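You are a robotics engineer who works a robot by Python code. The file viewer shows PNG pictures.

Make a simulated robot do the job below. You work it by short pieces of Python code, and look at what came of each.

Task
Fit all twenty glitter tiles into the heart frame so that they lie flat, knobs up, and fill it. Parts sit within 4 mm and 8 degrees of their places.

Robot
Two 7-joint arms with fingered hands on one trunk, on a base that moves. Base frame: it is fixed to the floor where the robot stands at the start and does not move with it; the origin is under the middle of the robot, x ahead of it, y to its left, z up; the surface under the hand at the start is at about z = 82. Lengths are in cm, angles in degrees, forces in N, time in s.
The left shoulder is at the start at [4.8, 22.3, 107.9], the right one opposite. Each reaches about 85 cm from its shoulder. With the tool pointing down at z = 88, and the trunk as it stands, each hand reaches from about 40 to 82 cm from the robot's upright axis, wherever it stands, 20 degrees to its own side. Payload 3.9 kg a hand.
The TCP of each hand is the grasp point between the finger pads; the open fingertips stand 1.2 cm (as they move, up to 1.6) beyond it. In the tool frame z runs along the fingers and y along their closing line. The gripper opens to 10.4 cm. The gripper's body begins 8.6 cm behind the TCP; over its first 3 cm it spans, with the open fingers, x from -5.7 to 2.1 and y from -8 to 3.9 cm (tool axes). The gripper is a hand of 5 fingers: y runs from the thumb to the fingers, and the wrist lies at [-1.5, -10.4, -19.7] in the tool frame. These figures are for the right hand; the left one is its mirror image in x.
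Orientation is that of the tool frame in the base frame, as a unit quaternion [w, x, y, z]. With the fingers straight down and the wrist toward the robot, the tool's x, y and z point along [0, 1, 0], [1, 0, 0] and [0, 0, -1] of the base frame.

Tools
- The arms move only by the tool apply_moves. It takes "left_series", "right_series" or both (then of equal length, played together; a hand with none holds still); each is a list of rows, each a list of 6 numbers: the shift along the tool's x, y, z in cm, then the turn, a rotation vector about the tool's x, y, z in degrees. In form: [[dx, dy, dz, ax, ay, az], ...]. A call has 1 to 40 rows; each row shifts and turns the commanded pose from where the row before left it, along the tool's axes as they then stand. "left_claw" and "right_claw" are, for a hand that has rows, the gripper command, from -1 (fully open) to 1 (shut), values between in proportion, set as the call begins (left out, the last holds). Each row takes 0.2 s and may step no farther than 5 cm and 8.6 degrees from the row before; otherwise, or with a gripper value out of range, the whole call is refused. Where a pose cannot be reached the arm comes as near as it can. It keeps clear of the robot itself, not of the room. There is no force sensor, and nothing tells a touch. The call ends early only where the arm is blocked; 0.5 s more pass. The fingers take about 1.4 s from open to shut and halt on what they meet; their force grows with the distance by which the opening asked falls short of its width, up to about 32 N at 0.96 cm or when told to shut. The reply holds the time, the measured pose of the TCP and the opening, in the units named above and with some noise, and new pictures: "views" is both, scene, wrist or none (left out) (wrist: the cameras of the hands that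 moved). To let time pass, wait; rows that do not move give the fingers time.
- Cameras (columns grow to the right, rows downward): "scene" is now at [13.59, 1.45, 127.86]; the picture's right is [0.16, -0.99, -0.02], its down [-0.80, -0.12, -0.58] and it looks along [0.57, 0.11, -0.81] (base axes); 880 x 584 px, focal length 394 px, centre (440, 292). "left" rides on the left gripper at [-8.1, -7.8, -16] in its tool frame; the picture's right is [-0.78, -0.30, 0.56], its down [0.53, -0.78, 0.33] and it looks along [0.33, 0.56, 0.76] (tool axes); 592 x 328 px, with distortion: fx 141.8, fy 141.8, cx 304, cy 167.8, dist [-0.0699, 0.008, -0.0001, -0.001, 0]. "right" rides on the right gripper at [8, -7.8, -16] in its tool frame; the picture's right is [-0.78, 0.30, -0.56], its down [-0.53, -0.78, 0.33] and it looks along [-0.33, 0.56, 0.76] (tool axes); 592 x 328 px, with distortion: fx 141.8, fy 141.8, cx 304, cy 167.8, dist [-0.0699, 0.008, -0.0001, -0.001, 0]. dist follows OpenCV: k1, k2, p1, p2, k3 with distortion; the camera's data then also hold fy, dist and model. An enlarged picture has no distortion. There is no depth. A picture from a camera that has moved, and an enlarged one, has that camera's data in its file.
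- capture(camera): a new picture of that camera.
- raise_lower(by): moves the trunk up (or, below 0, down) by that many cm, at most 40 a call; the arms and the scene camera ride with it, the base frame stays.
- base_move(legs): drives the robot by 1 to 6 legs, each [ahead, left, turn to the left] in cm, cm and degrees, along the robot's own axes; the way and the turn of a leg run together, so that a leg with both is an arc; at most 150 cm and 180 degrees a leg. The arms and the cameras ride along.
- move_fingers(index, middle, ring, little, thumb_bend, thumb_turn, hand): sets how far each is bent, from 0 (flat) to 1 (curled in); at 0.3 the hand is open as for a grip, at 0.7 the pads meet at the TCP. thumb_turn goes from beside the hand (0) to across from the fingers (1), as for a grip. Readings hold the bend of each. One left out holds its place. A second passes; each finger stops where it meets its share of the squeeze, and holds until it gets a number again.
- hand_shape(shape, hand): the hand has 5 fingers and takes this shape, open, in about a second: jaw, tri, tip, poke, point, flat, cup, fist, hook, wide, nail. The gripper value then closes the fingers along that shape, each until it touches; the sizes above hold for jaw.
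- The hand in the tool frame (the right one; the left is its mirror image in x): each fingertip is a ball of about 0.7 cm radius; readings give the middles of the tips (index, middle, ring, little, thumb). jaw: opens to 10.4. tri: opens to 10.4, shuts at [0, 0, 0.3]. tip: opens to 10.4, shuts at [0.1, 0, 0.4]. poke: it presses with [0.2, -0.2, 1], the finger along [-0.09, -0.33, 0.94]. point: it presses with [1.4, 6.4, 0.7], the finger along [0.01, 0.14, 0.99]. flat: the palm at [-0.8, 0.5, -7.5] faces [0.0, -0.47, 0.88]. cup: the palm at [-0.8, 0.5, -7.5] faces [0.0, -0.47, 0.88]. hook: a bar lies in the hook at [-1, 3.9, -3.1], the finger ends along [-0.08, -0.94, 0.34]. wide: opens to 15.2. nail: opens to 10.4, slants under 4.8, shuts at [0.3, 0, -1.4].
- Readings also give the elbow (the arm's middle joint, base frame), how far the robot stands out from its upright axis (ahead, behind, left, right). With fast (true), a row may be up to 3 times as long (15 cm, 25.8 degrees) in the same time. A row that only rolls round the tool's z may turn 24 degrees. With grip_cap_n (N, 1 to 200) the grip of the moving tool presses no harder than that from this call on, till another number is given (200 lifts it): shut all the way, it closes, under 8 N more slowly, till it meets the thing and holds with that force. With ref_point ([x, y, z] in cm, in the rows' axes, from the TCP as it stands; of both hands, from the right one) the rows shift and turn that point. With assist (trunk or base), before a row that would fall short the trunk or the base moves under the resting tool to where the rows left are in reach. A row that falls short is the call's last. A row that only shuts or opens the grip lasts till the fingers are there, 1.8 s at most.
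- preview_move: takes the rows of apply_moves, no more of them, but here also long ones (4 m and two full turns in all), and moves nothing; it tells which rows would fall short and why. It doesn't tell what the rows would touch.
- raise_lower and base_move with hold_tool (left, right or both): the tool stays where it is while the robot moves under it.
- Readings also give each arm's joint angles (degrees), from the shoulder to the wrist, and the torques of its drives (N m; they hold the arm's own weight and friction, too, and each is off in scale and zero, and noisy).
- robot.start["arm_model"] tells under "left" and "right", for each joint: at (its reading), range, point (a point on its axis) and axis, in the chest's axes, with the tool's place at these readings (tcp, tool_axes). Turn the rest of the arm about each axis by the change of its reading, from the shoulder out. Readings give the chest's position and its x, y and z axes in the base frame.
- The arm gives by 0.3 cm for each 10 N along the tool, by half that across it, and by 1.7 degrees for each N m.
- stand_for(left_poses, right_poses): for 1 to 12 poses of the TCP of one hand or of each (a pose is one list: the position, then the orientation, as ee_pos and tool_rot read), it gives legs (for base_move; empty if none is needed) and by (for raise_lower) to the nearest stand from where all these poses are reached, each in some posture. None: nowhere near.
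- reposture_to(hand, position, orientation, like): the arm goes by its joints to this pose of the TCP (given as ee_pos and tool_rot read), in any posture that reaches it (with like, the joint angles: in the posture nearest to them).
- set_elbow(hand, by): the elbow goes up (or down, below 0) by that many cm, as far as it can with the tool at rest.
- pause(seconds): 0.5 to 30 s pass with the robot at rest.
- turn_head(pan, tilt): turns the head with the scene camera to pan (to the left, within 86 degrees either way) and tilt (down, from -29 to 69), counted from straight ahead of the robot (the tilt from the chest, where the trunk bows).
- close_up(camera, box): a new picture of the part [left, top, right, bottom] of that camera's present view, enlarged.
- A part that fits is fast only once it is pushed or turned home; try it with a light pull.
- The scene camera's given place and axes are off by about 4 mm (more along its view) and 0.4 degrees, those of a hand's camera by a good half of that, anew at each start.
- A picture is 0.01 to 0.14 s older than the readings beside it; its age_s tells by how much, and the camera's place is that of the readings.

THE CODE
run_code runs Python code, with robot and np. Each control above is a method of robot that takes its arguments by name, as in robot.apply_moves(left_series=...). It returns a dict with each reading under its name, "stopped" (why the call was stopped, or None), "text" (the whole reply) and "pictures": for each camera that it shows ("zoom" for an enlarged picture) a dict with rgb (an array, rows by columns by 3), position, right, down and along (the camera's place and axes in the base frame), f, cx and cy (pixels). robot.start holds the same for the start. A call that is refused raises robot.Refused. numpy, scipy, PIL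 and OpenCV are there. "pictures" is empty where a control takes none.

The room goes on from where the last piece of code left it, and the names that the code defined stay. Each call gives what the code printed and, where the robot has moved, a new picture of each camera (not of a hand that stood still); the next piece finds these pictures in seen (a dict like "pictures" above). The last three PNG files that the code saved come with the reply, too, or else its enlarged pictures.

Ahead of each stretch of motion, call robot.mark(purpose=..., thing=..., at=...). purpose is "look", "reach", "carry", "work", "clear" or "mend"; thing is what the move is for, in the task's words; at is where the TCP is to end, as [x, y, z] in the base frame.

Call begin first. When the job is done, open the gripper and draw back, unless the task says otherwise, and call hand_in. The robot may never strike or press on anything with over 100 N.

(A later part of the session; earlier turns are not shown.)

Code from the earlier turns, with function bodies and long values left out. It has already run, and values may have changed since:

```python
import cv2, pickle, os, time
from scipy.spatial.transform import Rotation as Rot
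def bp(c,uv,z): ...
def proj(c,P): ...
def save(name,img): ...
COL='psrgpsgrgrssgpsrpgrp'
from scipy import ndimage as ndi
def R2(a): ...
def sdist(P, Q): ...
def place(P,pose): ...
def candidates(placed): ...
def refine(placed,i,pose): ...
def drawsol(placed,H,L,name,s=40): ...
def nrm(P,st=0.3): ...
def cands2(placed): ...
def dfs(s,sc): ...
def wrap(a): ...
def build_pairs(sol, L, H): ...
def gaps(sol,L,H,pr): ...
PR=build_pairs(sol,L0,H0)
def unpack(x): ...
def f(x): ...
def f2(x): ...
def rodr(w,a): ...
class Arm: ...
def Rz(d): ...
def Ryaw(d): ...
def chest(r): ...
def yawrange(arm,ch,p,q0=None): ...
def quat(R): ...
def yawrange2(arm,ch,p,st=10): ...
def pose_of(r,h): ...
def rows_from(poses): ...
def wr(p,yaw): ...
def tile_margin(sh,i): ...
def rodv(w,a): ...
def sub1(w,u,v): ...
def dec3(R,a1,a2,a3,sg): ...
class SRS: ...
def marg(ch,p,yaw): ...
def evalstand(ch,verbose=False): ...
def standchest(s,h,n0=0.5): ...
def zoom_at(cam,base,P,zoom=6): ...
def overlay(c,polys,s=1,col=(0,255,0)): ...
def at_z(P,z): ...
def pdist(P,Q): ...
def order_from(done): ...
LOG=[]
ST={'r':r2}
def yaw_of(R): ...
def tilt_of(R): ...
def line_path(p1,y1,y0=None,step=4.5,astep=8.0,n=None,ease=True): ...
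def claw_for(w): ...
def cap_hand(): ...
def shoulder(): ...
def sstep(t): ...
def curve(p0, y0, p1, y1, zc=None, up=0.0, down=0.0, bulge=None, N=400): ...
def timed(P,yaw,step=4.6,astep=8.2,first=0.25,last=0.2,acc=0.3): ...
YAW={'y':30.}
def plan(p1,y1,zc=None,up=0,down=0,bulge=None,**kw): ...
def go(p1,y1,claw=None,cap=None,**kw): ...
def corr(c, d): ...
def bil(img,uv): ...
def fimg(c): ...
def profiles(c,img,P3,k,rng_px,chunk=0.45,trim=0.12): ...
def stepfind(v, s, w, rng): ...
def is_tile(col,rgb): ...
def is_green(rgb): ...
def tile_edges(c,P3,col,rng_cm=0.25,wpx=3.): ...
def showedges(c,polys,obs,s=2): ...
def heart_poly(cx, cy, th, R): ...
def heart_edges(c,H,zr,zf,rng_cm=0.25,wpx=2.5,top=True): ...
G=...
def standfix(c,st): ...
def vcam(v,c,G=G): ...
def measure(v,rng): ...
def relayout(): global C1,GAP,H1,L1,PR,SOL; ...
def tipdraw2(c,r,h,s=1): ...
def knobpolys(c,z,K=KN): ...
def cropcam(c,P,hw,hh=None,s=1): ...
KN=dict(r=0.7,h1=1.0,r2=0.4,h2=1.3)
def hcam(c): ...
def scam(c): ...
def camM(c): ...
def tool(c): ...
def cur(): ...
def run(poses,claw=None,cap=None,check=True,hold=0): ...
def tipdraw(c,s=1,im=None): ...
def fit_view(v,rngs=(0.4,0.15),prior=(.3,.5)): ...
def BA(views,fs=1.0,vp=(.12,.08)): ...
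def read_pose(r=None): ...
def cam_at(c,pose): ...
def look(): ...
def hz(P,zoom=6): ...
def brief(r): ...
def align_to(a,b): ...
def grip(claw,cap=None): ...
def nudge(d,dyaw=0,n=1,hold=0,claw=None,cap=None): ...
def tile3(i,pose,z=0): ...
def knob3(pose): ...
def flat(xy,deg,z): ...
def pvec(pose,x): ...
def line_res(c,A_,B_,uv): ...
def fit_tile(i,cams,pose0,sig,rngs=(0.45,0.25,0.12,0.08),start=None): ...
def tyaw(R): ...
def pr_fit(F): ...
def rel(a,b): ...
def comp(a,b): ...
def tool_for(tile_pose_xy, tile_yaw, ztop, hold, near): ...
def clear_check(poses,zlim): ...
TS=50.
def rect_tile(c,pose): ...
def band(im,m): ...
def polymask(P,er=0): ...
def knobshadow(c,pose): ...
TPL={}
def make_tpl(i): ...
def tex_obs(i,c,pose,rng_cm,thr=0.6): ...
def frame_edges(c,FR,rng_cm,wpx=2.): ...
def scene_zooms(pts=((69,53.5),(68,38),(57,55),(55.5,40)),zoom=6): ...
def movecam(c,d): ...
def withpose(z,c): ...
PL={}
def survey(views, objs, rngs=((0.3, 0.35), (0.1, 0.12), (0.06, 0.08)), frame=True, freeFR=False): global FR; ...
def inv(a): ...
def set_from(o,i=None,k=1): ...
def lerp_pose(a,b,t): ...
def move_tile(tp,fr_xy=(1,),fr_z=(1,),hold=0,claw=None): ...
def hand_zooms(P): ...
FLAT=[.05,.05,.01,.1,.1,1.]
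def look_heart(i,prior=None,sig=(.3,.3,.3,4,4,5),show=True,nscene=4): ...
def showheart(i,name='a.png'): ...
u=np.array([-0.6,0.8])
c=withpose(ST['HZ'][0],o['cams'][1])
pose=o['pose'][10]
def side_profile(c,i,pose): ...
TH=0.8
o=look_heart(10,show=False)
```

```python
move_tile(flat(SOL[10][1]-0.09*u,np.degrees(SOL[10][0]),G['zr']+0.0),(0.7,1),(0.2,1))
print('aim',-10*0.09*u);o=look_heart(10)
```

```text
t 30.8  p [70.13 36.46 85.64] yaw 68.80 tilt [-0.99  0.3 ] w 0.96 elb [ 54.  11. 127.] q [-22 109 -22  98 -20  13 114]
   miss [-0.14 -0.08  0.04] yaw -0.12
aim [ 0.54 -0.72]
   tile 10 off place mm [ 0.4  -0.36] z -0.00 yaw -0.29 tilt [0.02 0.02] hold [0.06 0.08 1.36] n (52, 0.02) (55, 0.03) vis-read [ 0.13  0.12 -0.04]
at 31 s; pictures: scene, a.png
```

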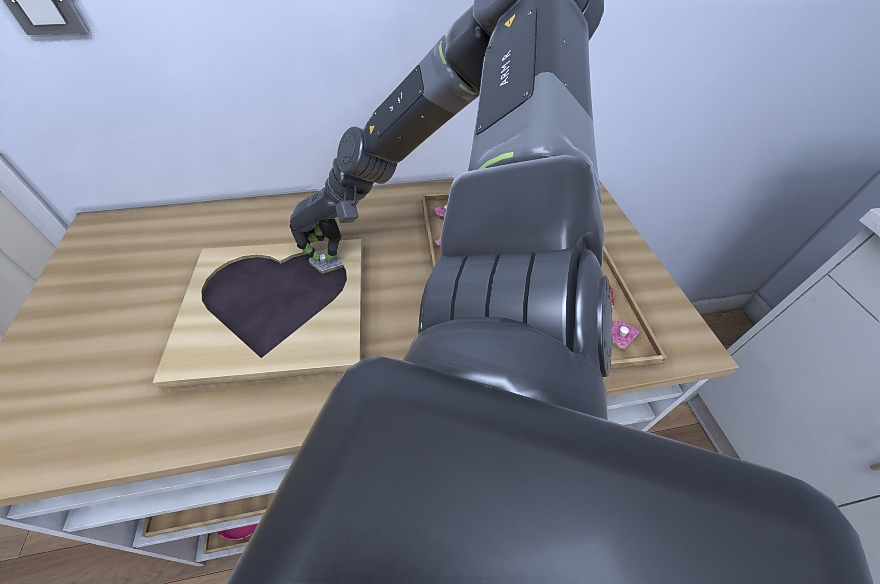

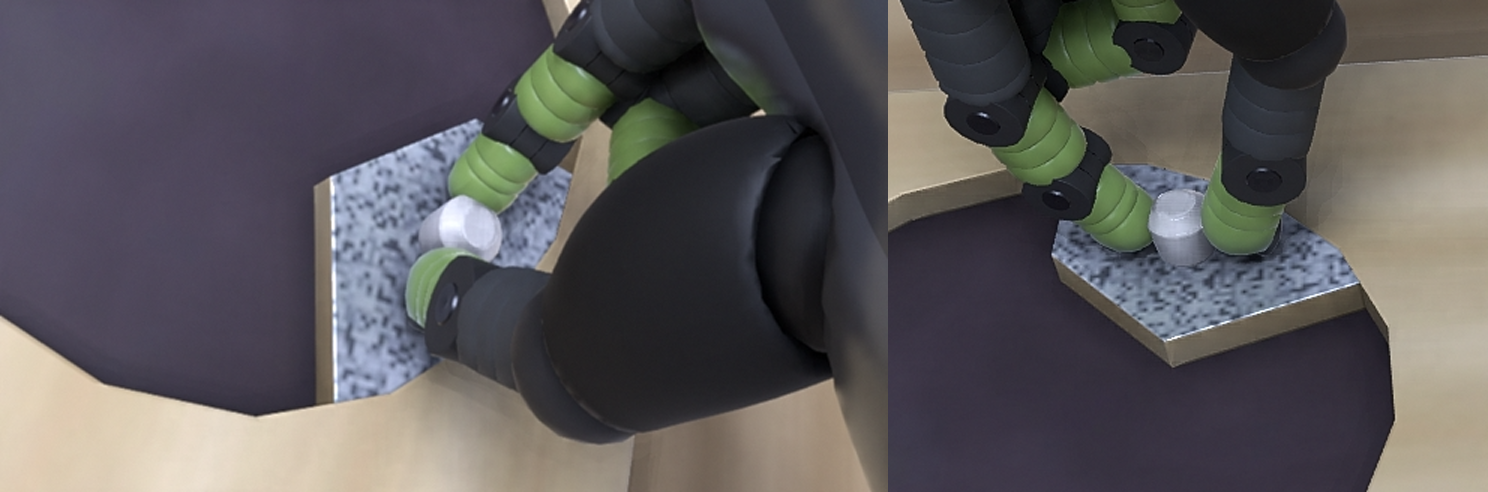

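```python
ZS=G['zr']
robot.mark(purpose='clear',thing='glitter tile (silver, for the right lobe)',at=list(cur()[0]+[0,0,3]))
seat=ST['tile']
grip(claw_for(1.9));o=look_heart(10,prior=seat,sig=(.2,.2,.1,2,2,4))
```

```text
t 32.4  p [70.16 36.43 85.64] yaw 68.80 tilt [-0.99  0.3 ] w 2.2 elb [ 54.  11. 127.] q [-22 109 -22  98 -20  13 114]
   tips [0.08, 1.7, 0.44] [0.04, -1.54, 0.21]
   tile 10 off place mm [ 0.49 -0.31] z -0.01 yaw -0.29 tilt [-0.    0.03] hold [0.12 0.1  1.35] n (53, 0.02) (59, 0.02) vis-read [ 0.16  0.12 -0.05]
at 32 s; pictures: scene, right, a.png
```

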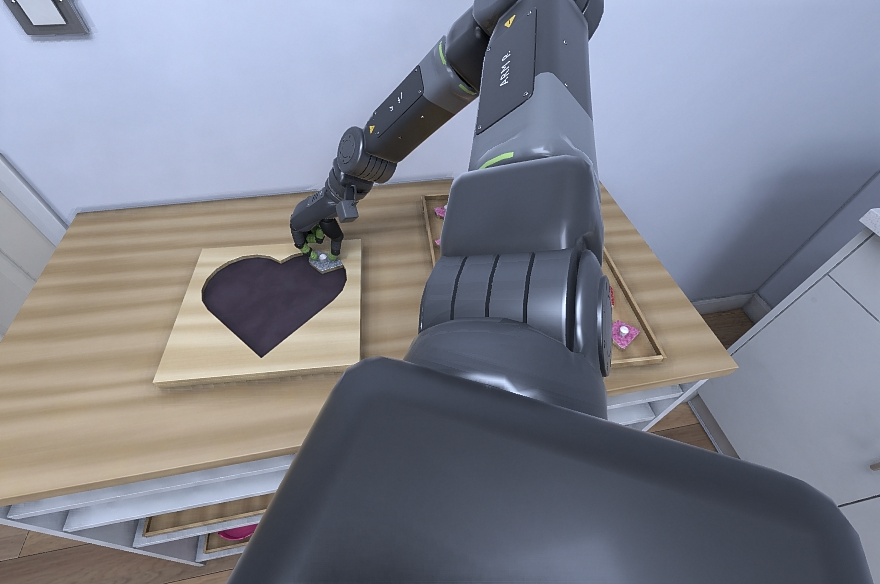

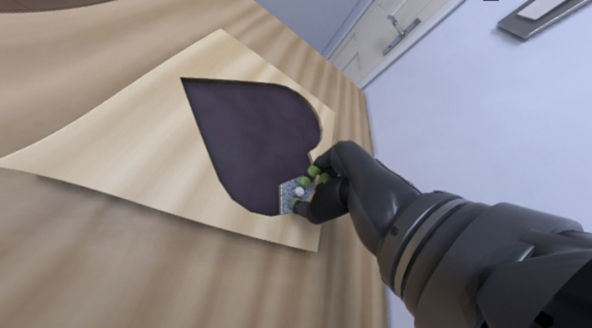

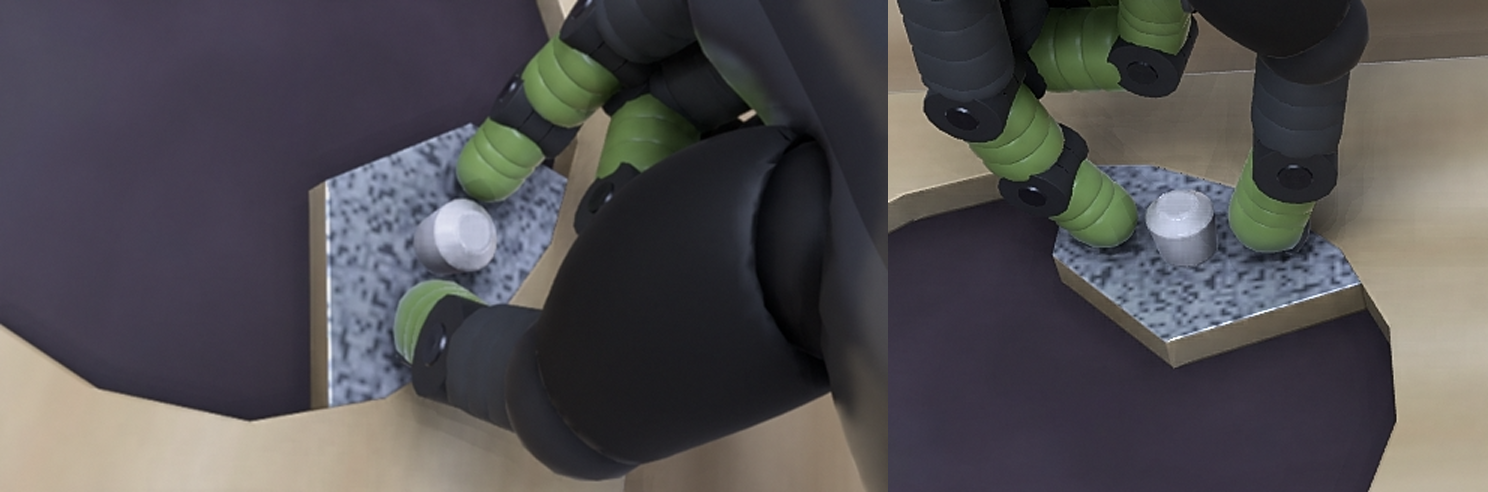

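```python
from scipy.optimize import linprog
from scipy.spatial import ConvexHull
import scipy.sparse as sp
PL[10]=o['pose'][10]
W1={i:place(L1[i],SOL[i]) for i in range(20)}
HU={i:W1[i][ConvexHull(W1[i]).vertices] for i in range(20)}
CON=[]  # (i,j,point,normal pointing from j into i,gap)
def sat(P,Q):
    best=None
    for a,b in zip(P,np.roll(P,-1,0)):
        e=(b-a)/np.linalg.norm(b-a);n=np.array([e[1],-e[0]]);d=(Q-a)@n
        if best is None or d.min()>best[0]: best=(d.min(),a,b,n,d)
    return best
pairs={(min(p[0],p[2]),max(p[0],p[2])):p for p in PR if p[2]>=0}
for i in range(20):
    for j in range(i+1,20):
        if (i,j) in pairs:
            a_,k,b_,m=pairs[i,j];P=W1[a_];a,b=P[k],P[(k+1)%len(P)];e=(b-a)/np.linalg.norm(b-a);n=np.array([e[1],-e[0]])
            CON+=[(b_,a_,a+.05*n,n,0.1),(b_,a_,b+.05*n,n,0.1)]
        elif pdist(W1[i],W1[j])<0.6:
            s1,s2=sat(HU[i],HU[j]),sat(HU[j],HU[i])
            (s,a_,b_)=(s1,i,j) if s1[0]>s2[0] else (s2,j,i)
            q=HU[b_][s[4].argmin()];print('corner',i,j,round(s[0],2),end='; ')
            CON.append((b_,a_,q,s[3],max(0.1,s[0])))
for i,k,j,m in PR:
    if j==-1:
        P=W1[i];Q=H1[::-1];c_,d_=Q[m],Q[(m+1)%20];e=(d_-c_)/np.linalg.norm(d_-c_);n=np.array([e[1],-e[0]])
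        CON+=[(i,-1,P[k],n,0.05),(i,-1,P[(k+1)%len(P)],n,0.05)]
e=(H1[10]-H1[9])/np.linalg.norm(H1[10]-H1[9]);CON.append((17,-1,H1[9],np.array([-e[1],e[0]]),0.05))
e=(H1[19]-H1[18]);e/=np.linalg.norm(e)
def jrow(i,q,n): r_=q-SOL[i][1];return np.array([n[0],n[1],np.radians(r_[0]*n[1]-r_[1]*n[0])])
def dev(i,pose): return np.r_[pose[0][:2]-SOL[i][1],wrap(tyaw(pose[1])-np.degrees(SOL[i][0]))]
def lp(order,fixed,gmin=0.015,omax=0.22,push=0.0):
    n=len(order);ix={i:k for k,i in enumerate(order)};NVv=11  # d(3), o(2), loss, |d|(3), |o|(2)
    rows=[];cols=[];vals=[];b=[];nr=0
    def add(cs,vs,rhs):
        nonlocal nr;rows.extend([nr]*len(cs));cols.extend(cs);vals.extend(vs);b.append(rhs);nr+=1
    nc=len(CON);N=n*NVv+n+1;sl=N-1
    for i,j,q,nn,g in CON:
        cs=[];vs=[];g0=g
        for t,sg in ((i,1),(j,-1)):
            if t<0: continue
            r_=sg*jrow(t,q,nn)
            if t in ix: cs+=list(range(ix[t]*NVv,ix[t]*NVv+3));vs+=list(r_)
            else: g0+=r_@fixed[t]
        if not cs: continue
        add(cs+[sl],[-v for v in vs]+[-1],g0-(gmin if j>=0 else gmin/3))
        t,sg=(i,1) if ix.get(i,-1)>ix.get(j,-1) else (j,-1)
        add(cs+[ix[t]*NVv+3,ix[t]*NVv+4,n*NVv+ix[t]],[-v for v in vs]+[-sg*nn[0],-sg*nn[1],1],g0)
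    cost=np.zeros(N);bd=[];cost[sl]=200
    for k in range(n):
        o_=k*NVv
        for c0,l0,s0 in ((0.05,1.0,-14),(0.10,0.42,-7.5),(0.15,0.15,-3),(0.2,0.04,-1)): add([n*NVv+k,o_+5],[s0,-1],s0*c0-l0)
        for m in range(5):
            for sg in (1,-1): add([o_+m,o_+6+m],[sg,-1],0)
        cost[o_+5]=1;cost[o_+6:o_+11]=[.1,.1,.02,.1,.1]
        bd+=[(-.17,.17)]*2+[(-2,2)]+[(-omax,omax)]*2+[(0,None)]*6
    bd+=[(None,None)]*n+[(0,None)]
    r=linprog(cost,A_ub=sp.csr_matrix((vals,(rows,cols)),shape=(nr,N)),b_ub=b,bounds=bd,method='highs')
    X=r.x[:n*NVv].reshape(n,NVv)
    return r.fun,{i:(X[k,:3],X[k,3:5],r.x[n*NVv+k]) for k,i in enumerate(order)},r.x[-1]
fixed={10:dev(10,PL[10])}
rng_=np.random.default_rng(0);res=[]
t0=time.time()
for o0 in ([12,17,15,19,16,6,9,11,0,3,8,4,18,14,5,2,1,7,13],[12,17,19,15,14,18,4,8,0,11,9,6,16,3,5,13,2,7,1],[11,9,6,3,0,8,4,18,14,15,12,17,16,2,13,1,5,19,7],[11,9,3,6,17,16,0,1,2,12,19,7,15,5,8,4,14,18,13]):
    best=lp(o0,fixed)[0];t1=time.time()
    while time.time()-t1<25:
        o1=list(o0);a_=o1.pop(rng_.integers(19));o1.insert(rng_.integers(19),a_);v=lp(o1,fixed)[0]
        if v<best-1e-4: best,o0=v,o1
    pl=lp(o0,fixed)[1];res.append((best,o0));print('\n',round(best,2),[(i,round(pl[i][2]*10,1)) for i in o0])
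```

```text
corner 0 11 0.02; corner 1 6 0.44; corner 5 12 -0.15; corner 5 19 0.02; corner 7 12 0.5; corner 9 16 0.05; corner 15 19 0.51; 
 1.72 [(11, np.float64(2.4)), (6, np.float64(2.4)), (12, np.float64(1.8)), (17, np.float64(1.8)), (15, np.float64(1.8)), (9, np.float64(1.6)), (19, np.float64(1.8)), (16, np.float64(1.8)), (3, np.float64(2.4)), (0, np.float64(1.8)), (4, np.float64(1.9)), (1, np.float64(1.8)), (18, np.float64(1.8)), (7, np.float64(2.3)), (5, np.float64(2.4)), (14, np.float64(1.7)), (13, np.float64(1.8)), (8, np.float64(1.6)), (2, np.float64(1.8))]

 1.71 [(6, np.float64(2.3)), (12, np.float64(1.8)), (17, np.float64(1.8)), (19, np.float64(1.8)), (15, np.float64(1.8)), (14, np.float64(2.4)), (18, np.float64(1.8)), (4, np.float64(1.6)), (11, np.float64(2.3)), (9, np.float64(1.7)), (16, np.float64(1.8)), (3, np.float64(2.4)), (1, np.float64(1.8)), (7, np.float64(2.3)), (5, np.float64(1.8)), (13, np.float64(1.8)), (0, np.float64(1.8)), (8, np.float64(1.7)), (2, np.float64(1.8))]

 1.88 [(6, np.float64(2.4)), (11, np.float64(2.4)), (9, np.float64(1.6)), (4, np.float64(1.8)), (3, np.float64(2.3)), (0, np.float64(1.8)), (8, np.float64(1.8)), (18, np.float64(1.8)), (14, np.float64(1.9)), (15, np.float64(1.8)), (17, np.float64(1.8)), (16, np.float64(1.8)), (2, np.float64(2.1)), (1, np.float64(1.8)), (13, np.float64(1.7)), (19, np.float64(1.8)), (5, np.float64(1.8)), (12, np.float64(1.2)), (7, np.float64(1.8))]

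 1.8 [(6, np.float64(2.4)), (11, np.float64(2.3)), (9, np.float64(1.7)), (3, np.float64(2.4)), (17, np.float64(1.8)), (16, np.float64(1.8)), (0, np.float64(1.8)), (1, np.float64(1.8)), (2, np.float64(2.1)), (12, np.float64(1.8)), (19, np.float64(1.4)), (7, np.float64(2.4)), (15, np.float64(1.8)), (5, np.float64(2.3)), (8, np.float64(1.8)), (4, np.float64(1.7)), (18, np.float64(2.1)), (14, np.float64(1.8)), (13, np.float64(1.6))]
at 32 s; pictures: none, as the robot has not moved
```

```python
ORDER=[12,17,19,15,6,11,9,16,3,1,7,5,14,18,4,13,0,8,2]
v,pl,sl=lp(ORDER,fixed);print(round(v,2),[(i,round(float(pl[i][2])*10,1)) for i in ORDER])
DEL={i:wrap(np.degrees(SOL[i][0])) for i in range(20)}
CH=chest(ST['r'])
def seg_d(P,a,b):
    t=np.clip((P-a)@(b-a)/((b-a)@(b-a)),0,1);return np.linalg.norm(P-a-t[:,None]*(b-a),axis=1)
def knob_clear(i,yaw,placed):
    c=np.cos(np.radians(yaw));s=np.sin(np.radians(yaw));yt=np.array([c,s,0]);o_=np.r_[SOL[i][1],0];z=np.array([0,0,1.]);m=2.
    for j in placed:
        if np.linalg.norm(SOL[j][1]-SOL[i][1])>6.5: continue
        K=np.vstack(knobpolys(SOL[j][1],0,KN))
        m=min(m,seg_d(K,o_+1.7*yt+z,o_+3.2*yt+2.3*z).min()-0.8,seg_d(K,o_-1.7*yt+0.8*z,o_-1.9*yt+3*z).min()-0.95)
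    return m
YG=np.arange(-150,251,10.)
MG={}
for i in ORDER:
    MG[i]=(np.array([marg(CH,[*C1[i],85.5],y)[0] for y in YG]),np.array([marg(CH,[*SOL[i][1],86.5],y)[0] for y in YG]))
def yaw_opts(i,placed):
    out=[];sh=shoulder()
    az1=np.degrees(np.arctan2(*(C1[i]-sh[:2])[::-1]));az2=np.degrees(np.arctan2(*(SOL[i][1]-sh[:2])[::-1]))
    for ph in np.arange(-150,200,5.):
        for D in (DEL[i],DEL[i]+360,DEL[i]-360):
            y2=ph+D
            if not(-110<ph-az1<185 and -110<y2-az2<185): continue
            m=min(np.interp(ph,YG,MG[i][0]),np.interp(y2,YG,MG[i][1]))
            if m<12: continue
            kc=knob_clear(i,y2,placed)
            out.append((abs(D)+4*max(0,33-m)+250*max(0,0.55-kc)+0.15*abs(y2-70),ph,y2,m,kc))
    return sorted(out)
OPT={i:yaw_opts(i,[10]+ORDER[:k]) for k,i in enumerate(ORDER)}
def yaw_plan(order,y0):
    V_=[(0,y0,[])]
    for i in order:
        V_=[min(((c+o_[0]+0.6*max(0,abs(o_[1]-y)-70),o_[2],path+[o_]) for c,y,path in V_),key=lambda t:t[0]) for o_ in OPT[i]]
    return dict(zip(order,min(V_,key=lambda t:t[0])[2]))
YP=yaw_plan(ORDER,YAW['y'])
for i in ORDER: print(i,np.round(YP[i][1:],2),np.round(pl[i][0]*[10,10,1],1),np.round(pl[i][1]*10,1))
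```

```text
1.64 [(12, 1.8), (17, 1.8), (19, 1.8), (15, 1.8), (6, 2.4), (11, 2.3), (9, 1.7), (16, 1.8), (3, 2.4), (1, 1.8), (7, 2.2), (5, 2.3), (14, 1.9), (18, 2.2), (4, 1.8), (13, 1.8), (0, 1.8), (8, 1.6), (2, 1.8)]
12 [145.   163.82  28.23   1.86] [-0.3 -0.4 -0. ] [-0.4  2.2]
17 [115.    68.31  33.77   1.83] [ 0.3  0.6 -0. ] [-2.2  0.8]
19 [110.    35.99  26.95   0.57] [ 0.3 -1.1 -0. ] [-1.2  2.2]
15 [-40.   157.37  35.45   1.23] [-0. -0. -0.] [0.2 2.2]
6 [ 85.   -60.48  18.97   2.  ] [ 0.1 -0.5 -0. ] [-2.2  1.2]
11 [10.   -1.62 33.99  2.  ] [ 0.2  0.4 -0. ] [-1.2 -2.2]
9 [150.    20.32  25.76   2.  ] [ 0.3  0.3 -0. ] [-2.2 -1.2]
16 [110.   -18.84  28.79   2.  ] [ 0.3 -0.3 -0. ] [-2.2  0.9]
3 [-85.   139.55  32.89   1.61] [ 0.9  0.4 -0. ] [-2.2 -0.3]
1 [-115.     88.5    35.25    0.91] [ 1.6 -0.  -0. ] [-2.2 -0.2]
7 [ -5.   133.58  41.13   0.83] [ 1.3 -0.5 -0. ] [-2.2 -0. ]
5 [ 60.   -14.    25.05   0.99] [ 1.3 -0.6 -0. ] [-2.2  2.2]
14 [-30.   -32.9   18.37   0.54] [ 0.5 -0.7 -0. ] [0.2 2.2]
18 [-135.     34.79   24.31    2.  ] [ 0.2 -1.1 -0. ] [1.2 2.2]
4 [ 20.   130.23  31.71   0.55] [-0.3 -0.2 -0. ] [ 2.2 -0.2]
13 [140.    66.6   32.52   1.88] [ 0.3 -1.6 -0. ] [0.5 1.7]
0 [-10.   116.86  43.98   0.6 ] [ 1.1  0.  -0. ] [-2.2 -2.2]
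8 [165.    -7.5   26.94   1.96] [-0.4 -0.  -0. ] [ 1.2 -0.8]
2 [30.   -3.78 30.45  0.52] [-0. -0. -0.] [ 0.2 -0.6]
at 32 s; pictures: none, as the robot has not moved
```

```python
NAME={i:'glitter tile %d (%s)'%(i,{'p':'pink','s':'silver','r':'red','g':'gold'}[COL[i]]) for i in range(20)}
ZC_=G['zr']+4.9
def travel(a,ya,p1,y1,lift,drop,zc=None,bulge=None):
    # straight up by lift, across, straight down by drop; corners rounded
    zc=zc or ZC_;p0,R0=a;p1=np.array(p1,float);y0=ya+wrap(yaw_of(R0)-ya)
    P,Y=curve(np.r_[p0[:2],zc],y0,np.r_[p1[:2],zc],y1,bulge=bulge)
    ds=np.maximum(np.linalg.norm(np.diff(P,axis=0),axis=1)/4.7,np.abs(np.diff(Y))/8.3);S=np.r_[0,np.cumsum(ds)]
    for n in range(2,60):
        k=np.arange(n);w=np.minimum(1,np.minimum(0.15+0.35*k,0.1+0.3*k[::-1]))
        if w.sum()>=S[-1]:break
    t=np.r_[0,0,0,np.cumsum(w)/w.sum(),1,1]*S[-1];N=len(t)
    z=np.full(N,zc);z[:4]=p0[2]+(zc-p0[2])*np.array([0,0.15,0.52,0.86]);z[-4:]=p1[2]+(zc-p1[2])*np.array([0.92,0.6,0.2,0])
    dR=Rot.from_matrix(Ryaw(y0).T@R0).as_rotvec()
    return [(np.array([np.interp(t[k],S,P[:,0]),np.interp(t[k],S,P[:,1]),z[k]]),Ryaw(np.interp(t[k],S,Y))@Rot.from_rotvec(dR*(1-np.clip((k-2)/(N-5),0,1))).as_matrix()) for k in range(N)]
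HOLD0=(np.array([0.04,0.06,1.4]),None)
def try_opt(i,ph,y2):
    a=travel(cur(),YAW['y'],[*C1[i],G['zt']+3.1],ph,0,0)
    g=(np.r_[C1[i],G['zt']+1.45],Ryaw(ph))
    b=travel(g,ph,[*SOL[i][1],G['zr']+2.65],y2,0,0)
    ps=a[:-1:2]+[g]+b[2:-1:2]+[(np.r_[SOL[i][1],G['zr']+1.4],Ryaw(y2))]
    ps+=[(ps[-1][0],Ryaw(y2+d)) for d in (6,-6)]
    if len(ps)>41 or len(a)>41 or len(b)>41: return False,'long'
    try: pv=robot.preview_move(right_series=rows_from(ps))
    except robot.Refused as e: return False,str(e)
    return 'every row is in reach' in pv['text'],'%d|'%len(a[:-1:2])+pv['text'].split('\n')[0][:150]
def choose(i):
    rest=[j for j in ORDER if j not in PL];OPT[i]=yaw_opts(i,list(PL))
    for k in range(14):
        o_=yaw_plan(rest if rest[0]==i else [i],YAW['y'])[i];ok,txt=try_opt(i,o_[1],o_[2])
        if ok: print('tile',i,'pick/place yaw, margin, knob clearance',np.round(o_[1:],2));return o_[1],o_[2]
        print('  no',np.round(o_[1:3]),txt)
        OPT[i]=[x for x in OPT[i] if abs(x[1]-o_[1])>6 or abs(x[2]-o_[2])>6]
    raise RuntimeError('no option')
def check_placed(quiet=False):
    SS=scene_zooms();vs=dict(c=scam(SS[0]),ims=SS,sig=[.15]*3+[.1]*3)
    o=survey([vs],{j:(PL[j],FLAT) for j in PL});ST['os']=o;ST['SS']=SS
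    for j in PL:
        st=o['st'].get((0,j))
        if st is None or st[0]<12 or st[1]>0.15: print('   tile',j,'seen poorly',st)
        if np.linalg.norm(o['d'][j][:2])>0.02 or abs(o['d'][j][5])>0.4: print('   tile',j,'moved',o['d'][j][[0,1,5]])
        PL[j]=o['pose'][j]
    if not quiet: print('   placed (mm,mm,deg):',{j:tuple(float(x) for x in np.round(dev(j,PL[j])*[10,10,1],1)) for j in PL})
def fit_one(i,prior,sig,zoom=6,rngs=((0,0.45),(0,0.12),(0,0.08))):
    Z=hz(prior[0]+[0,0,0.1],zoom);vh=dict(c=cam_at(Z,read_pose()),ims=[Z],sig=[1e-4]*6,frame=False)
    best=None
    for dy in (0,5,-5,10,-10,16,-16):
        o=survey([vh],{i:(pvec(prior,np.array([0,0,0,0,0,dy])),list(sig))},rngs);st=o['st'].get((0,i),(0,9))
        if best is None or st[0]>best[0][0]: best=(st,o)
        if st[0]>=14 and st[1]<0.15: break
    ST['Z']=Z;ST['zc']=vh['c'];return best[1]['pose'][i],best[0]
TRAY={}
def reach(i,opt=None):
    ph,y2=opt or choose(i);ST['ph'],ST['y2']=ph,y2
    robot.mark(purpose='reach',thing=NAME[i],at=[*map(float,C1[i]),float(G['zt']+1.47)])
    run(travel(cur(),YAW['y'],[*C1[i],G['zt']+3.1],ph,0,0)[:3],check=False) if False else None
    run(travel(cur(),YAW['y'],[*C1[i],G['zt']+3.1],ph,0,0));YAW['y']=ph
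    tp,st=fit_one(i,flat(C1[i],0,G['zt']),[.2,.2,.1,.3,.3,1]);TRAY[i]=tp
    print('   in tray: off',10*(tp[0]-np.r_[C1[i],G['zt']]),'mm, yaw %.1f'%tyaw(tp[1]),st)
    if st[0]<14: raise RuntimeError('tile not found')
reach(12);check_placed()
c=ST['zc'];save('a.png',tipdraw(c,1.5,overlay(c,[tile3(12,TRAY[12])],1.5)))
```

```text
tile 12 pick/place yaw, margin, knob clearance [145.   163.82  28.23   1.86]
t 36.9  p [52.37 14.79 86.47] yaw 145.03 tilt [-0.11  0.2 ] w 1.8 elb [ 46.   3. 131.] q [ 25 117 -82 106 -28  58  35]
   miss [-0.11 -0.09  0.04] yaw 0.03
   in tray: off [-1.45 -0.08  0.53] mm, yaw -0.0 (101, 0.02)
   tile 10 seen poorly None
   placed (mm,mm,deg): {10: (0.5, -0.3, -0.3)}
at 37 s; pictures: scene, right, a.png
```

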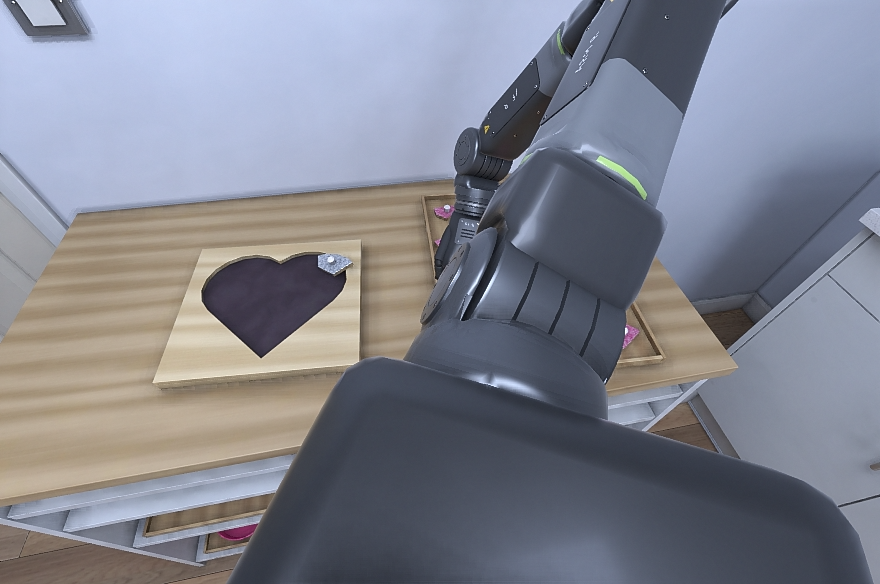

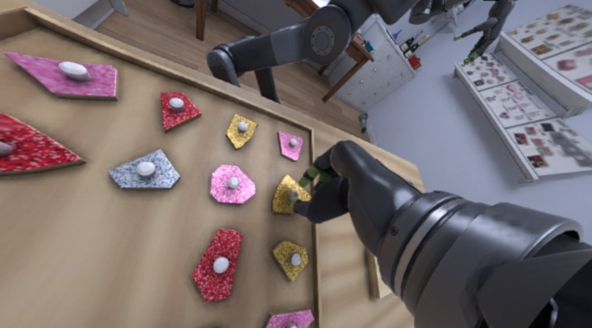

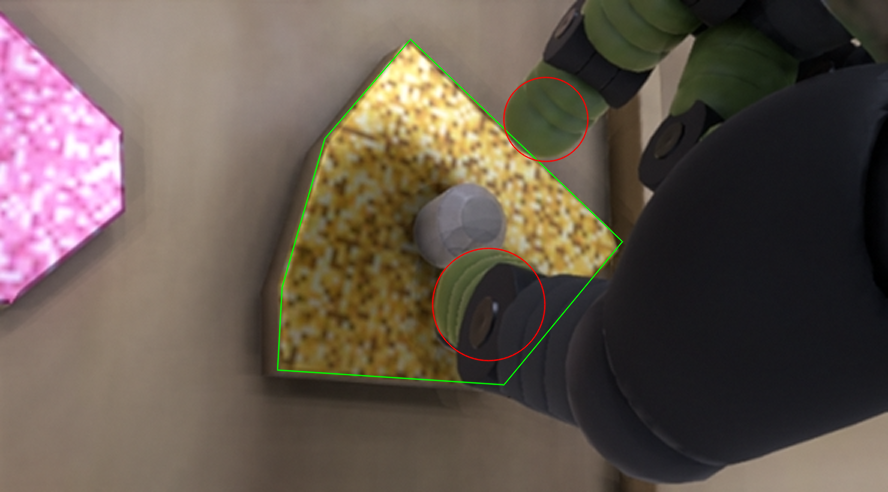

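```python
SC=robot.capture(camera='scene')['pictures']['scene'];Zs=zoom_at('scene',SC,[70,35,85],6);cs=withpose(Zs,ST['os']['cams'][0])
def find_tile(i,c,xy,z,yaws,rng=1.2):
    best=None;t=TPL[i];T=t['T']
    for y in yaws:
        im,ok=rect_tile(c,flat(xy,y,z));b=band(im,ok);b=np.clip(b,-.25,.25);n=int(rng*TS)
        s=cv2.matchTemplate(np.pad(b,n),T,cv2.TM_CCORR_NORMED);a0,a1=np.unravel_index(s.argmax(),s.shape)
        if best is None or s.max()>best[0]: best=(s.max(),flat(np.array(xy)+R2(np.radians(y))@[(a1-n)/TS,(a0-n)/TS],y,z))
    return best
k0=bp(cs,proj(Zs,bp(SC,[(331,258)],86.3)),86.3)[0];print(k0)
sc,p10=find_tile(10,cs,k0[:2],G['zr']+0.8,np.arange(50,140,2));print(sc,p10[0],tyaw(p10[1]))
o=survey([dict(c=ST['os']['cams'][0],ims=[Zs],sig=[1e-4]*6,frame=False)],{10:(p10,[.3,.3,.1,5,5,5])});p10=o['pose'][10]
print(p10[0],tyaw(p10[1]),tilt_of(p10[1]),o['st'])
save('a.png',overlay(cropcam(cs,p10[0],220,160),[tile3(10,p10),at_z(W1[12],G['zr']),at_z(W1[10],G['zr'])],2.5))
print('clearance to the cell of 12',pdist(tile3(10,p10)[:,:2],W1[12]))
```

```text
[68.38 35.26 86.3 ]
0.12062635 [68.31 35.36 85.05] 112.0
[68.52 35.16 84.94] 100.38060935366647 [-4.23 12.46] {(0, 10): (85, 0.03)}
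clearance to the cell of 12 -1.795022286129764
at 37 s; pictures: a.png
```

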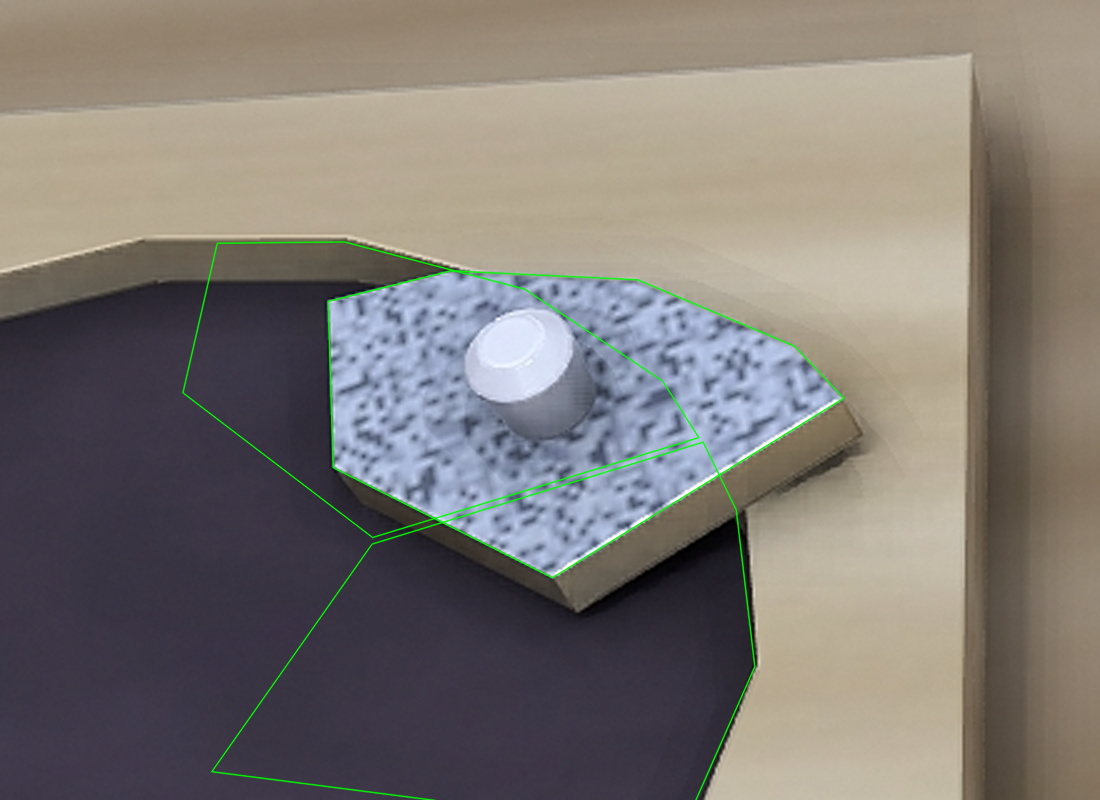

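```python
PL.pop(10)
def grasp_pose(tp,yaw,h=1.47):
    n=tp[1][:,2];ax=np.cross([0,0,1],n);Rt=Rot.from_rotvec(ax/max(1e-9,np.linalg.norm(ax))*np.arccos(np.clip(n[2],-1,1))).as_matrix()
    R=Rt@Ryaw(yaw);return tp[0]+h*n-R@np.array([0.04,0.03,0]),R
gp=grasp_pose(p10,25,3.3)
ps=travel(cur(),YAW['y'],gp[0],25,0,0,zc=ZC_+0.7)
Rt=Rot.from_matrix(gp[1]@Ryaw(25).T).as_rotvec();N=len(ps)
ps=[(p,Rot.from_rotvec(Rt*np.clip((k-(N-9))/8,0,1)).as_matrix()@R) for k,(p,R) in enumerate(ps)]
mx=max(np.linalg.norm(r_[3:]) for r_ in rows_from(ps));print(N,mx)
robot.mark(purpose='mend',thing=NAME[10],at=[*map(float,grasp_pose(p10,25)[0])])
run(ps,claw=claw_for(2.6));YAW['y']=25
o=look_heart(10,prior=p10,sig=(.2,.2,.2,2,2,2))
```

```text
23 8.332029941054955
t 42.4  p [68.2  35.73 88.1 ] yaw 25.08 tilt [  4.53 -12.59] w 2.43 elb [ 54.  18. 133.] q [-31 125 -14 120  35 -42 106]
   miss [-0.07 -0.1  -0.06] yaw 0.08
   tile 10 off place mm [-15.31 -15.61] z 0.57 yaw 7.86 tilt [-4.27 12.35] hold [-0.1   0.    3.34] n (74, 0.01) (58, 0.03) vis-read [ 0.14  0.24 -0.05]
at 42 s; pictures: scene, right, a.png
```

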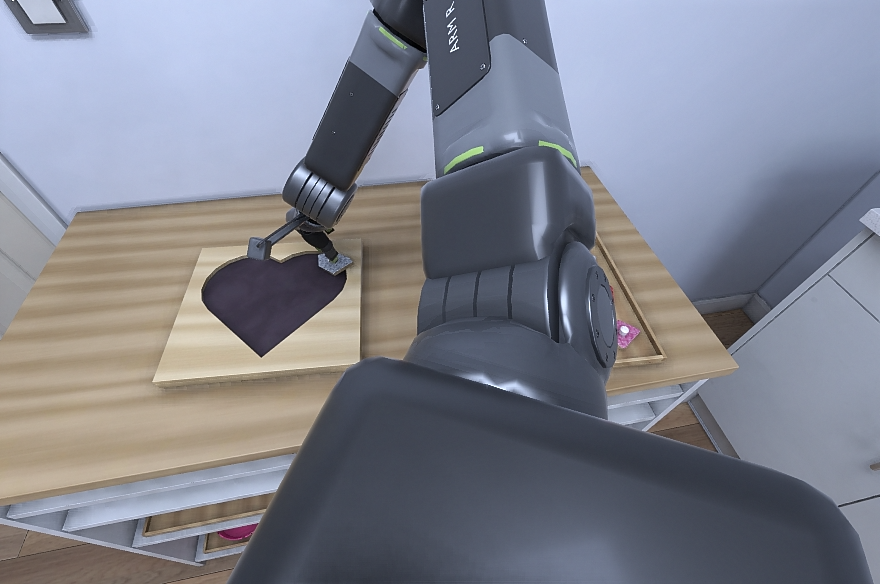

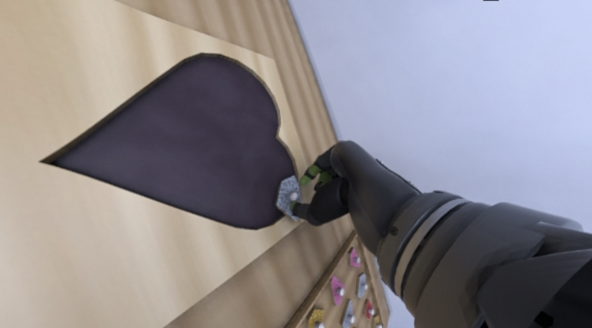

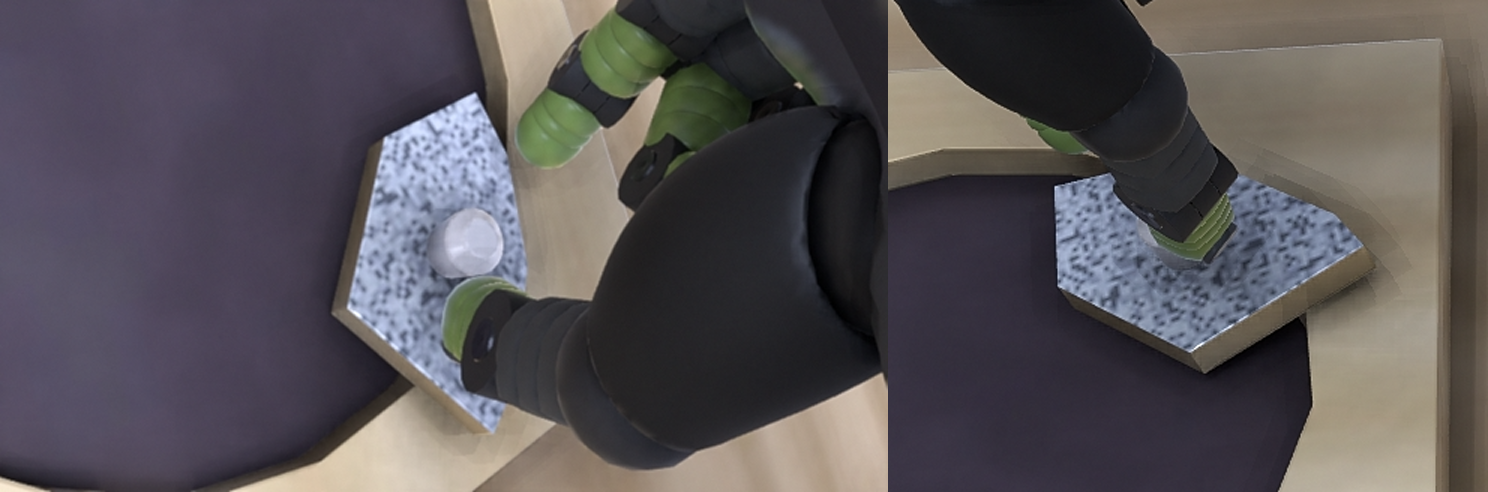

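```python
def glide(b,fr=(0.6,0.9,1,1),fz=(0.25,0.6,0.88,1),hold=0,claw=None):
    a=cur();ps=[a];z=b[1][:,2];d=b[0]-a[0];dz=(d@z)*z
    for s,t in zip(fr,fz): ps.append((a[0]+(d-dz)*s+dz*t,lerp_pose(a,b,s)[1]))
    return run(ps,claw,check=False,hold=hold)
p10=ST['tile']
glide(grasp_pose(p10,25,1.52))
o=look_heart(10,prior=p10,sig=(.2,.2,.2,2,2,2),show=False)
h=ST['hold'][0]
if abs(h[0])<0.18 and 1.38<h[2]<1.62:
    grip(1,8);o=look_heart(10,prior=p10,sig=(.3,.3,.2,4,4,6))
else: showheart(10)
```

```text
t 43.6  p [68.47 35.26 86.38] yaw 25.08 tilt [  4.69 -12.56] w 2.43 elb [ 55.  18. 131.] q [-34 122 -12 119  32 -44 106]
   miss [-0.05 -0.18  0.07] yaw 0.08
   tile 10 off place mm [-15.24 -15.62] z 0.56 yaw 7.84 tilt [-4.31 12.37] hold [0.08 0.07 1.53] n (51, 0.03) (54, 0.04) vis-read [ 0.03  0.13 -0.06]
t 45.2  p [68.48 35.25 86.4 ] yaw 24.92 tilt [  4.42 -12.54] w 0.89 elb [ 54.  17. 131.] q [-34 122 -12 119  32 -43 106]
   tips [0.07, 1.09, 0.41] [0.02, -1.29, 0.32]
   tile 10 off place mm [-15.95 -15.69] z 0.61 yaw 7.89 tilt [-5.61 12.39] hold [ 0.11 -0.01  1.49] n (60, 0.02) (48, 0.04) vis-read [ 0.03  0.13 -0.06]
at 45 s; pictures: scene, right, a.png
```

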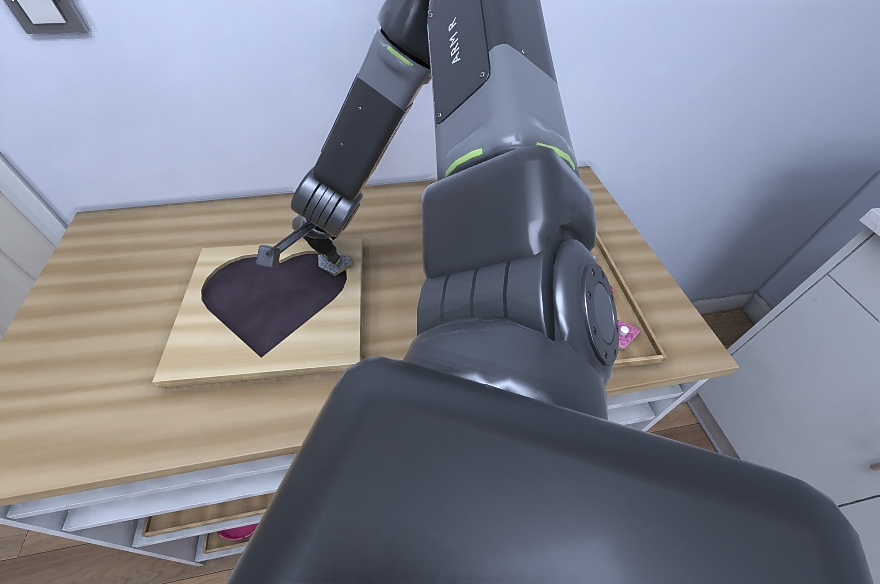

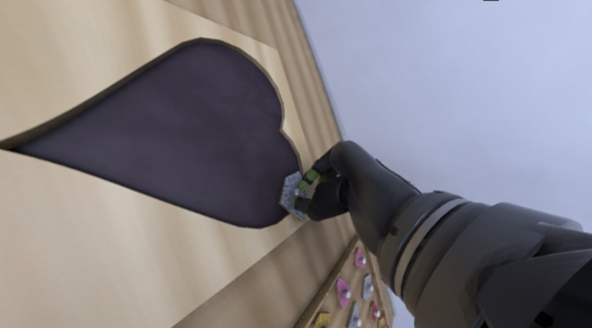

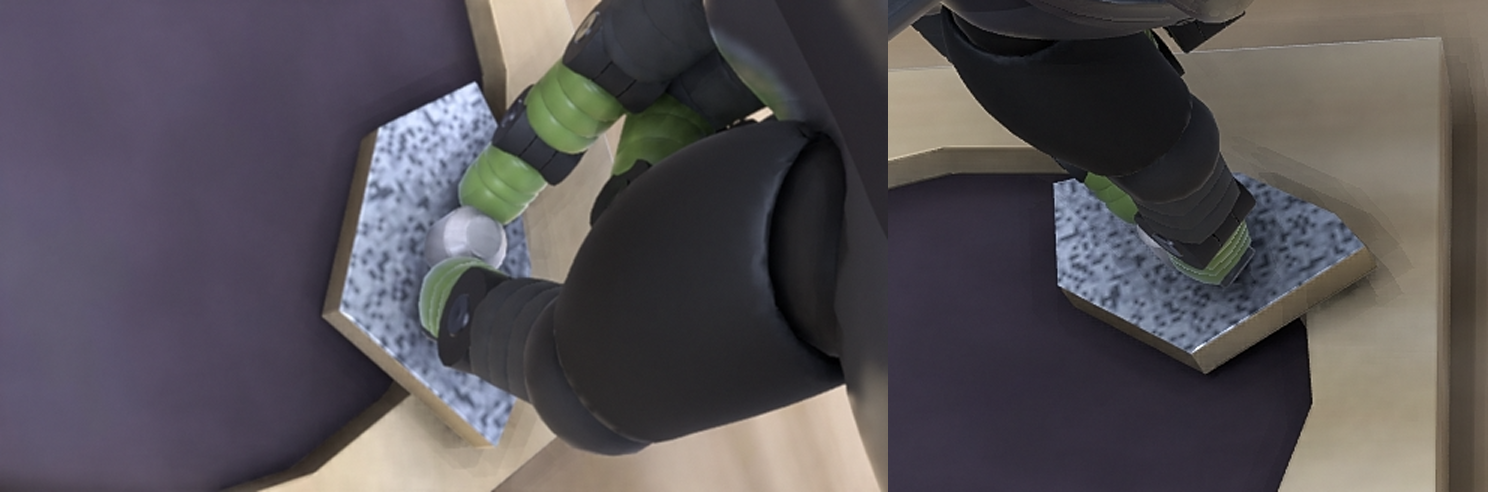

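```python
def clearance(i,pose,others=None):
    P=tile3(i,pose,-TH)[:,:2];m={-1:min(-sdist(H1,P).max(),sdist(P,H1).min())}
    for j in (others if others is not None else PL):
        if j!=i and np.linalg.norm(PL[j][0][:2]-pose[0][:2])<8: m[j]=pdist(P,tile3(j,PL[j])[:,:2])
    return m
def target(i):
    rest=[i]+[j for j in ORDER if j not in PL and j!=i];fx={j:dev(j,PL[j]) for j in PL if j!=i}
    v,pl,sl=lp(rest,fx);d,o_,c=pl[i]
    fin=flat(SOL[i][1]+d[:2],np.degrees(SOL[i][0])+d[2],G['zr'])
    cand=[(min(0.21,min(clearance(i,(fin[0]+np.r_[q,0],fin[1])).values()))-0.08*np.linalg.norm(q),q) for q in np.array([[0,0]]+[[r_*np.cos(a),r_*np.sin(a)] for r_ in (.05,.1,.15,.2,.26) for a in np.arange(20)*np.pi/10])]
    q=max(cand,key=lambda t:t[0])[1];ins=(fin[0]+np.r_[q,0],fin[1])
    ST['tg']=dict(i=i,fin=fin,ins=ins,q=q,v=v,c=min(clearance(i,ins).values()),rest=rest,fx=fx)
    print('   target mm/deg',d*[10,10,1],'entry offset',q*10,'clearance %.1f'%(10*ST['tg']['c']),'plan %.2f'%v,'least later %.1f'%(10*min(x[2] for x in pl.values())))
    return ST['tg']
def up(pose,dz): return pose[0]+[0,0,dz],pose[1]
def report(i):
    cl=clearance(i,ST['tile']);low=tile3(i,ST['tile'],-TH)[:,2].min()-G['zr']
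    print('   clearance mm',{j:round(float(v)*10,1) for j,v in cl.items() if v<0.45},'bottom %.2f'%low);return min(cl.values()),low
def cost_now(i):
    t=ST['tg'];fx={j:dev(j,PL[j]) for j in PL if j!=i};fx[i]=dev(i,ST['tile'])
    if len(t['rest'])==1: return 0
    v,pl,sl=lp(t['rest'][1:],fx);v0=lp(t['rest'][1:],{**fx,i:dev(i,t['fin'])})[0]
    print('   from target mm/deg',(dev(i,ST['tile'])-dev(i,t['fin']))*[10,10,1],'plan loss %.2f'%(v-v0),'least later %.1f'%(10*min(x[2] for x in pl.values())));return v-v0
t=target(10)
a=cur();b=comp(up(t['ins'],TH+0.3),inv(ST['hold']))
ps=[a]
for s,dz in ((0.03,0.35),(0.25,0.8),(0.55,0.85),(0.85,0.6),(1,0.25),(1,0)):
    p,R=lerp_pose(a,b,s);ps.append((p+[0,0,dz],R))
robot.mark(purpose='mend',thing=NAME[10],at=[*map(float,b[0][:2]),float(G['zr']+1.5)])
run(ps);YAW['y']=yaw_of(b[1]);o=look_heart(10);report(10)
```

```text
target mm/deg [ 0.41 -0.19 -0.  ] entry offset [-1.53  2.1 ] clearance 2.1 plan 1.67 least later 1.7
t 46.8  p [70.01 36.69 86.93] yaw 17.15 tilt [-1.4   0.03] w 0.88 elb [ 54.  14. 130.] q [-26 117 -16 114  37 -34 109]
   miss [-0.12 -0.11  0.09] yaw -0.12
   tile 10 off place mm [-1.33  2.2 ] z 1.18 yaw -0.28 tilt [-0.43 -0.49] hold [0.12 0.   1.5 ] n (68, 0.01) (49, 0.03) vis-read [ 0.1   0.13 -0.  ]
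   clearance mm {-1: 2.3} bottom 0.34
at 47 s; pictures: scene, right, a.png
```

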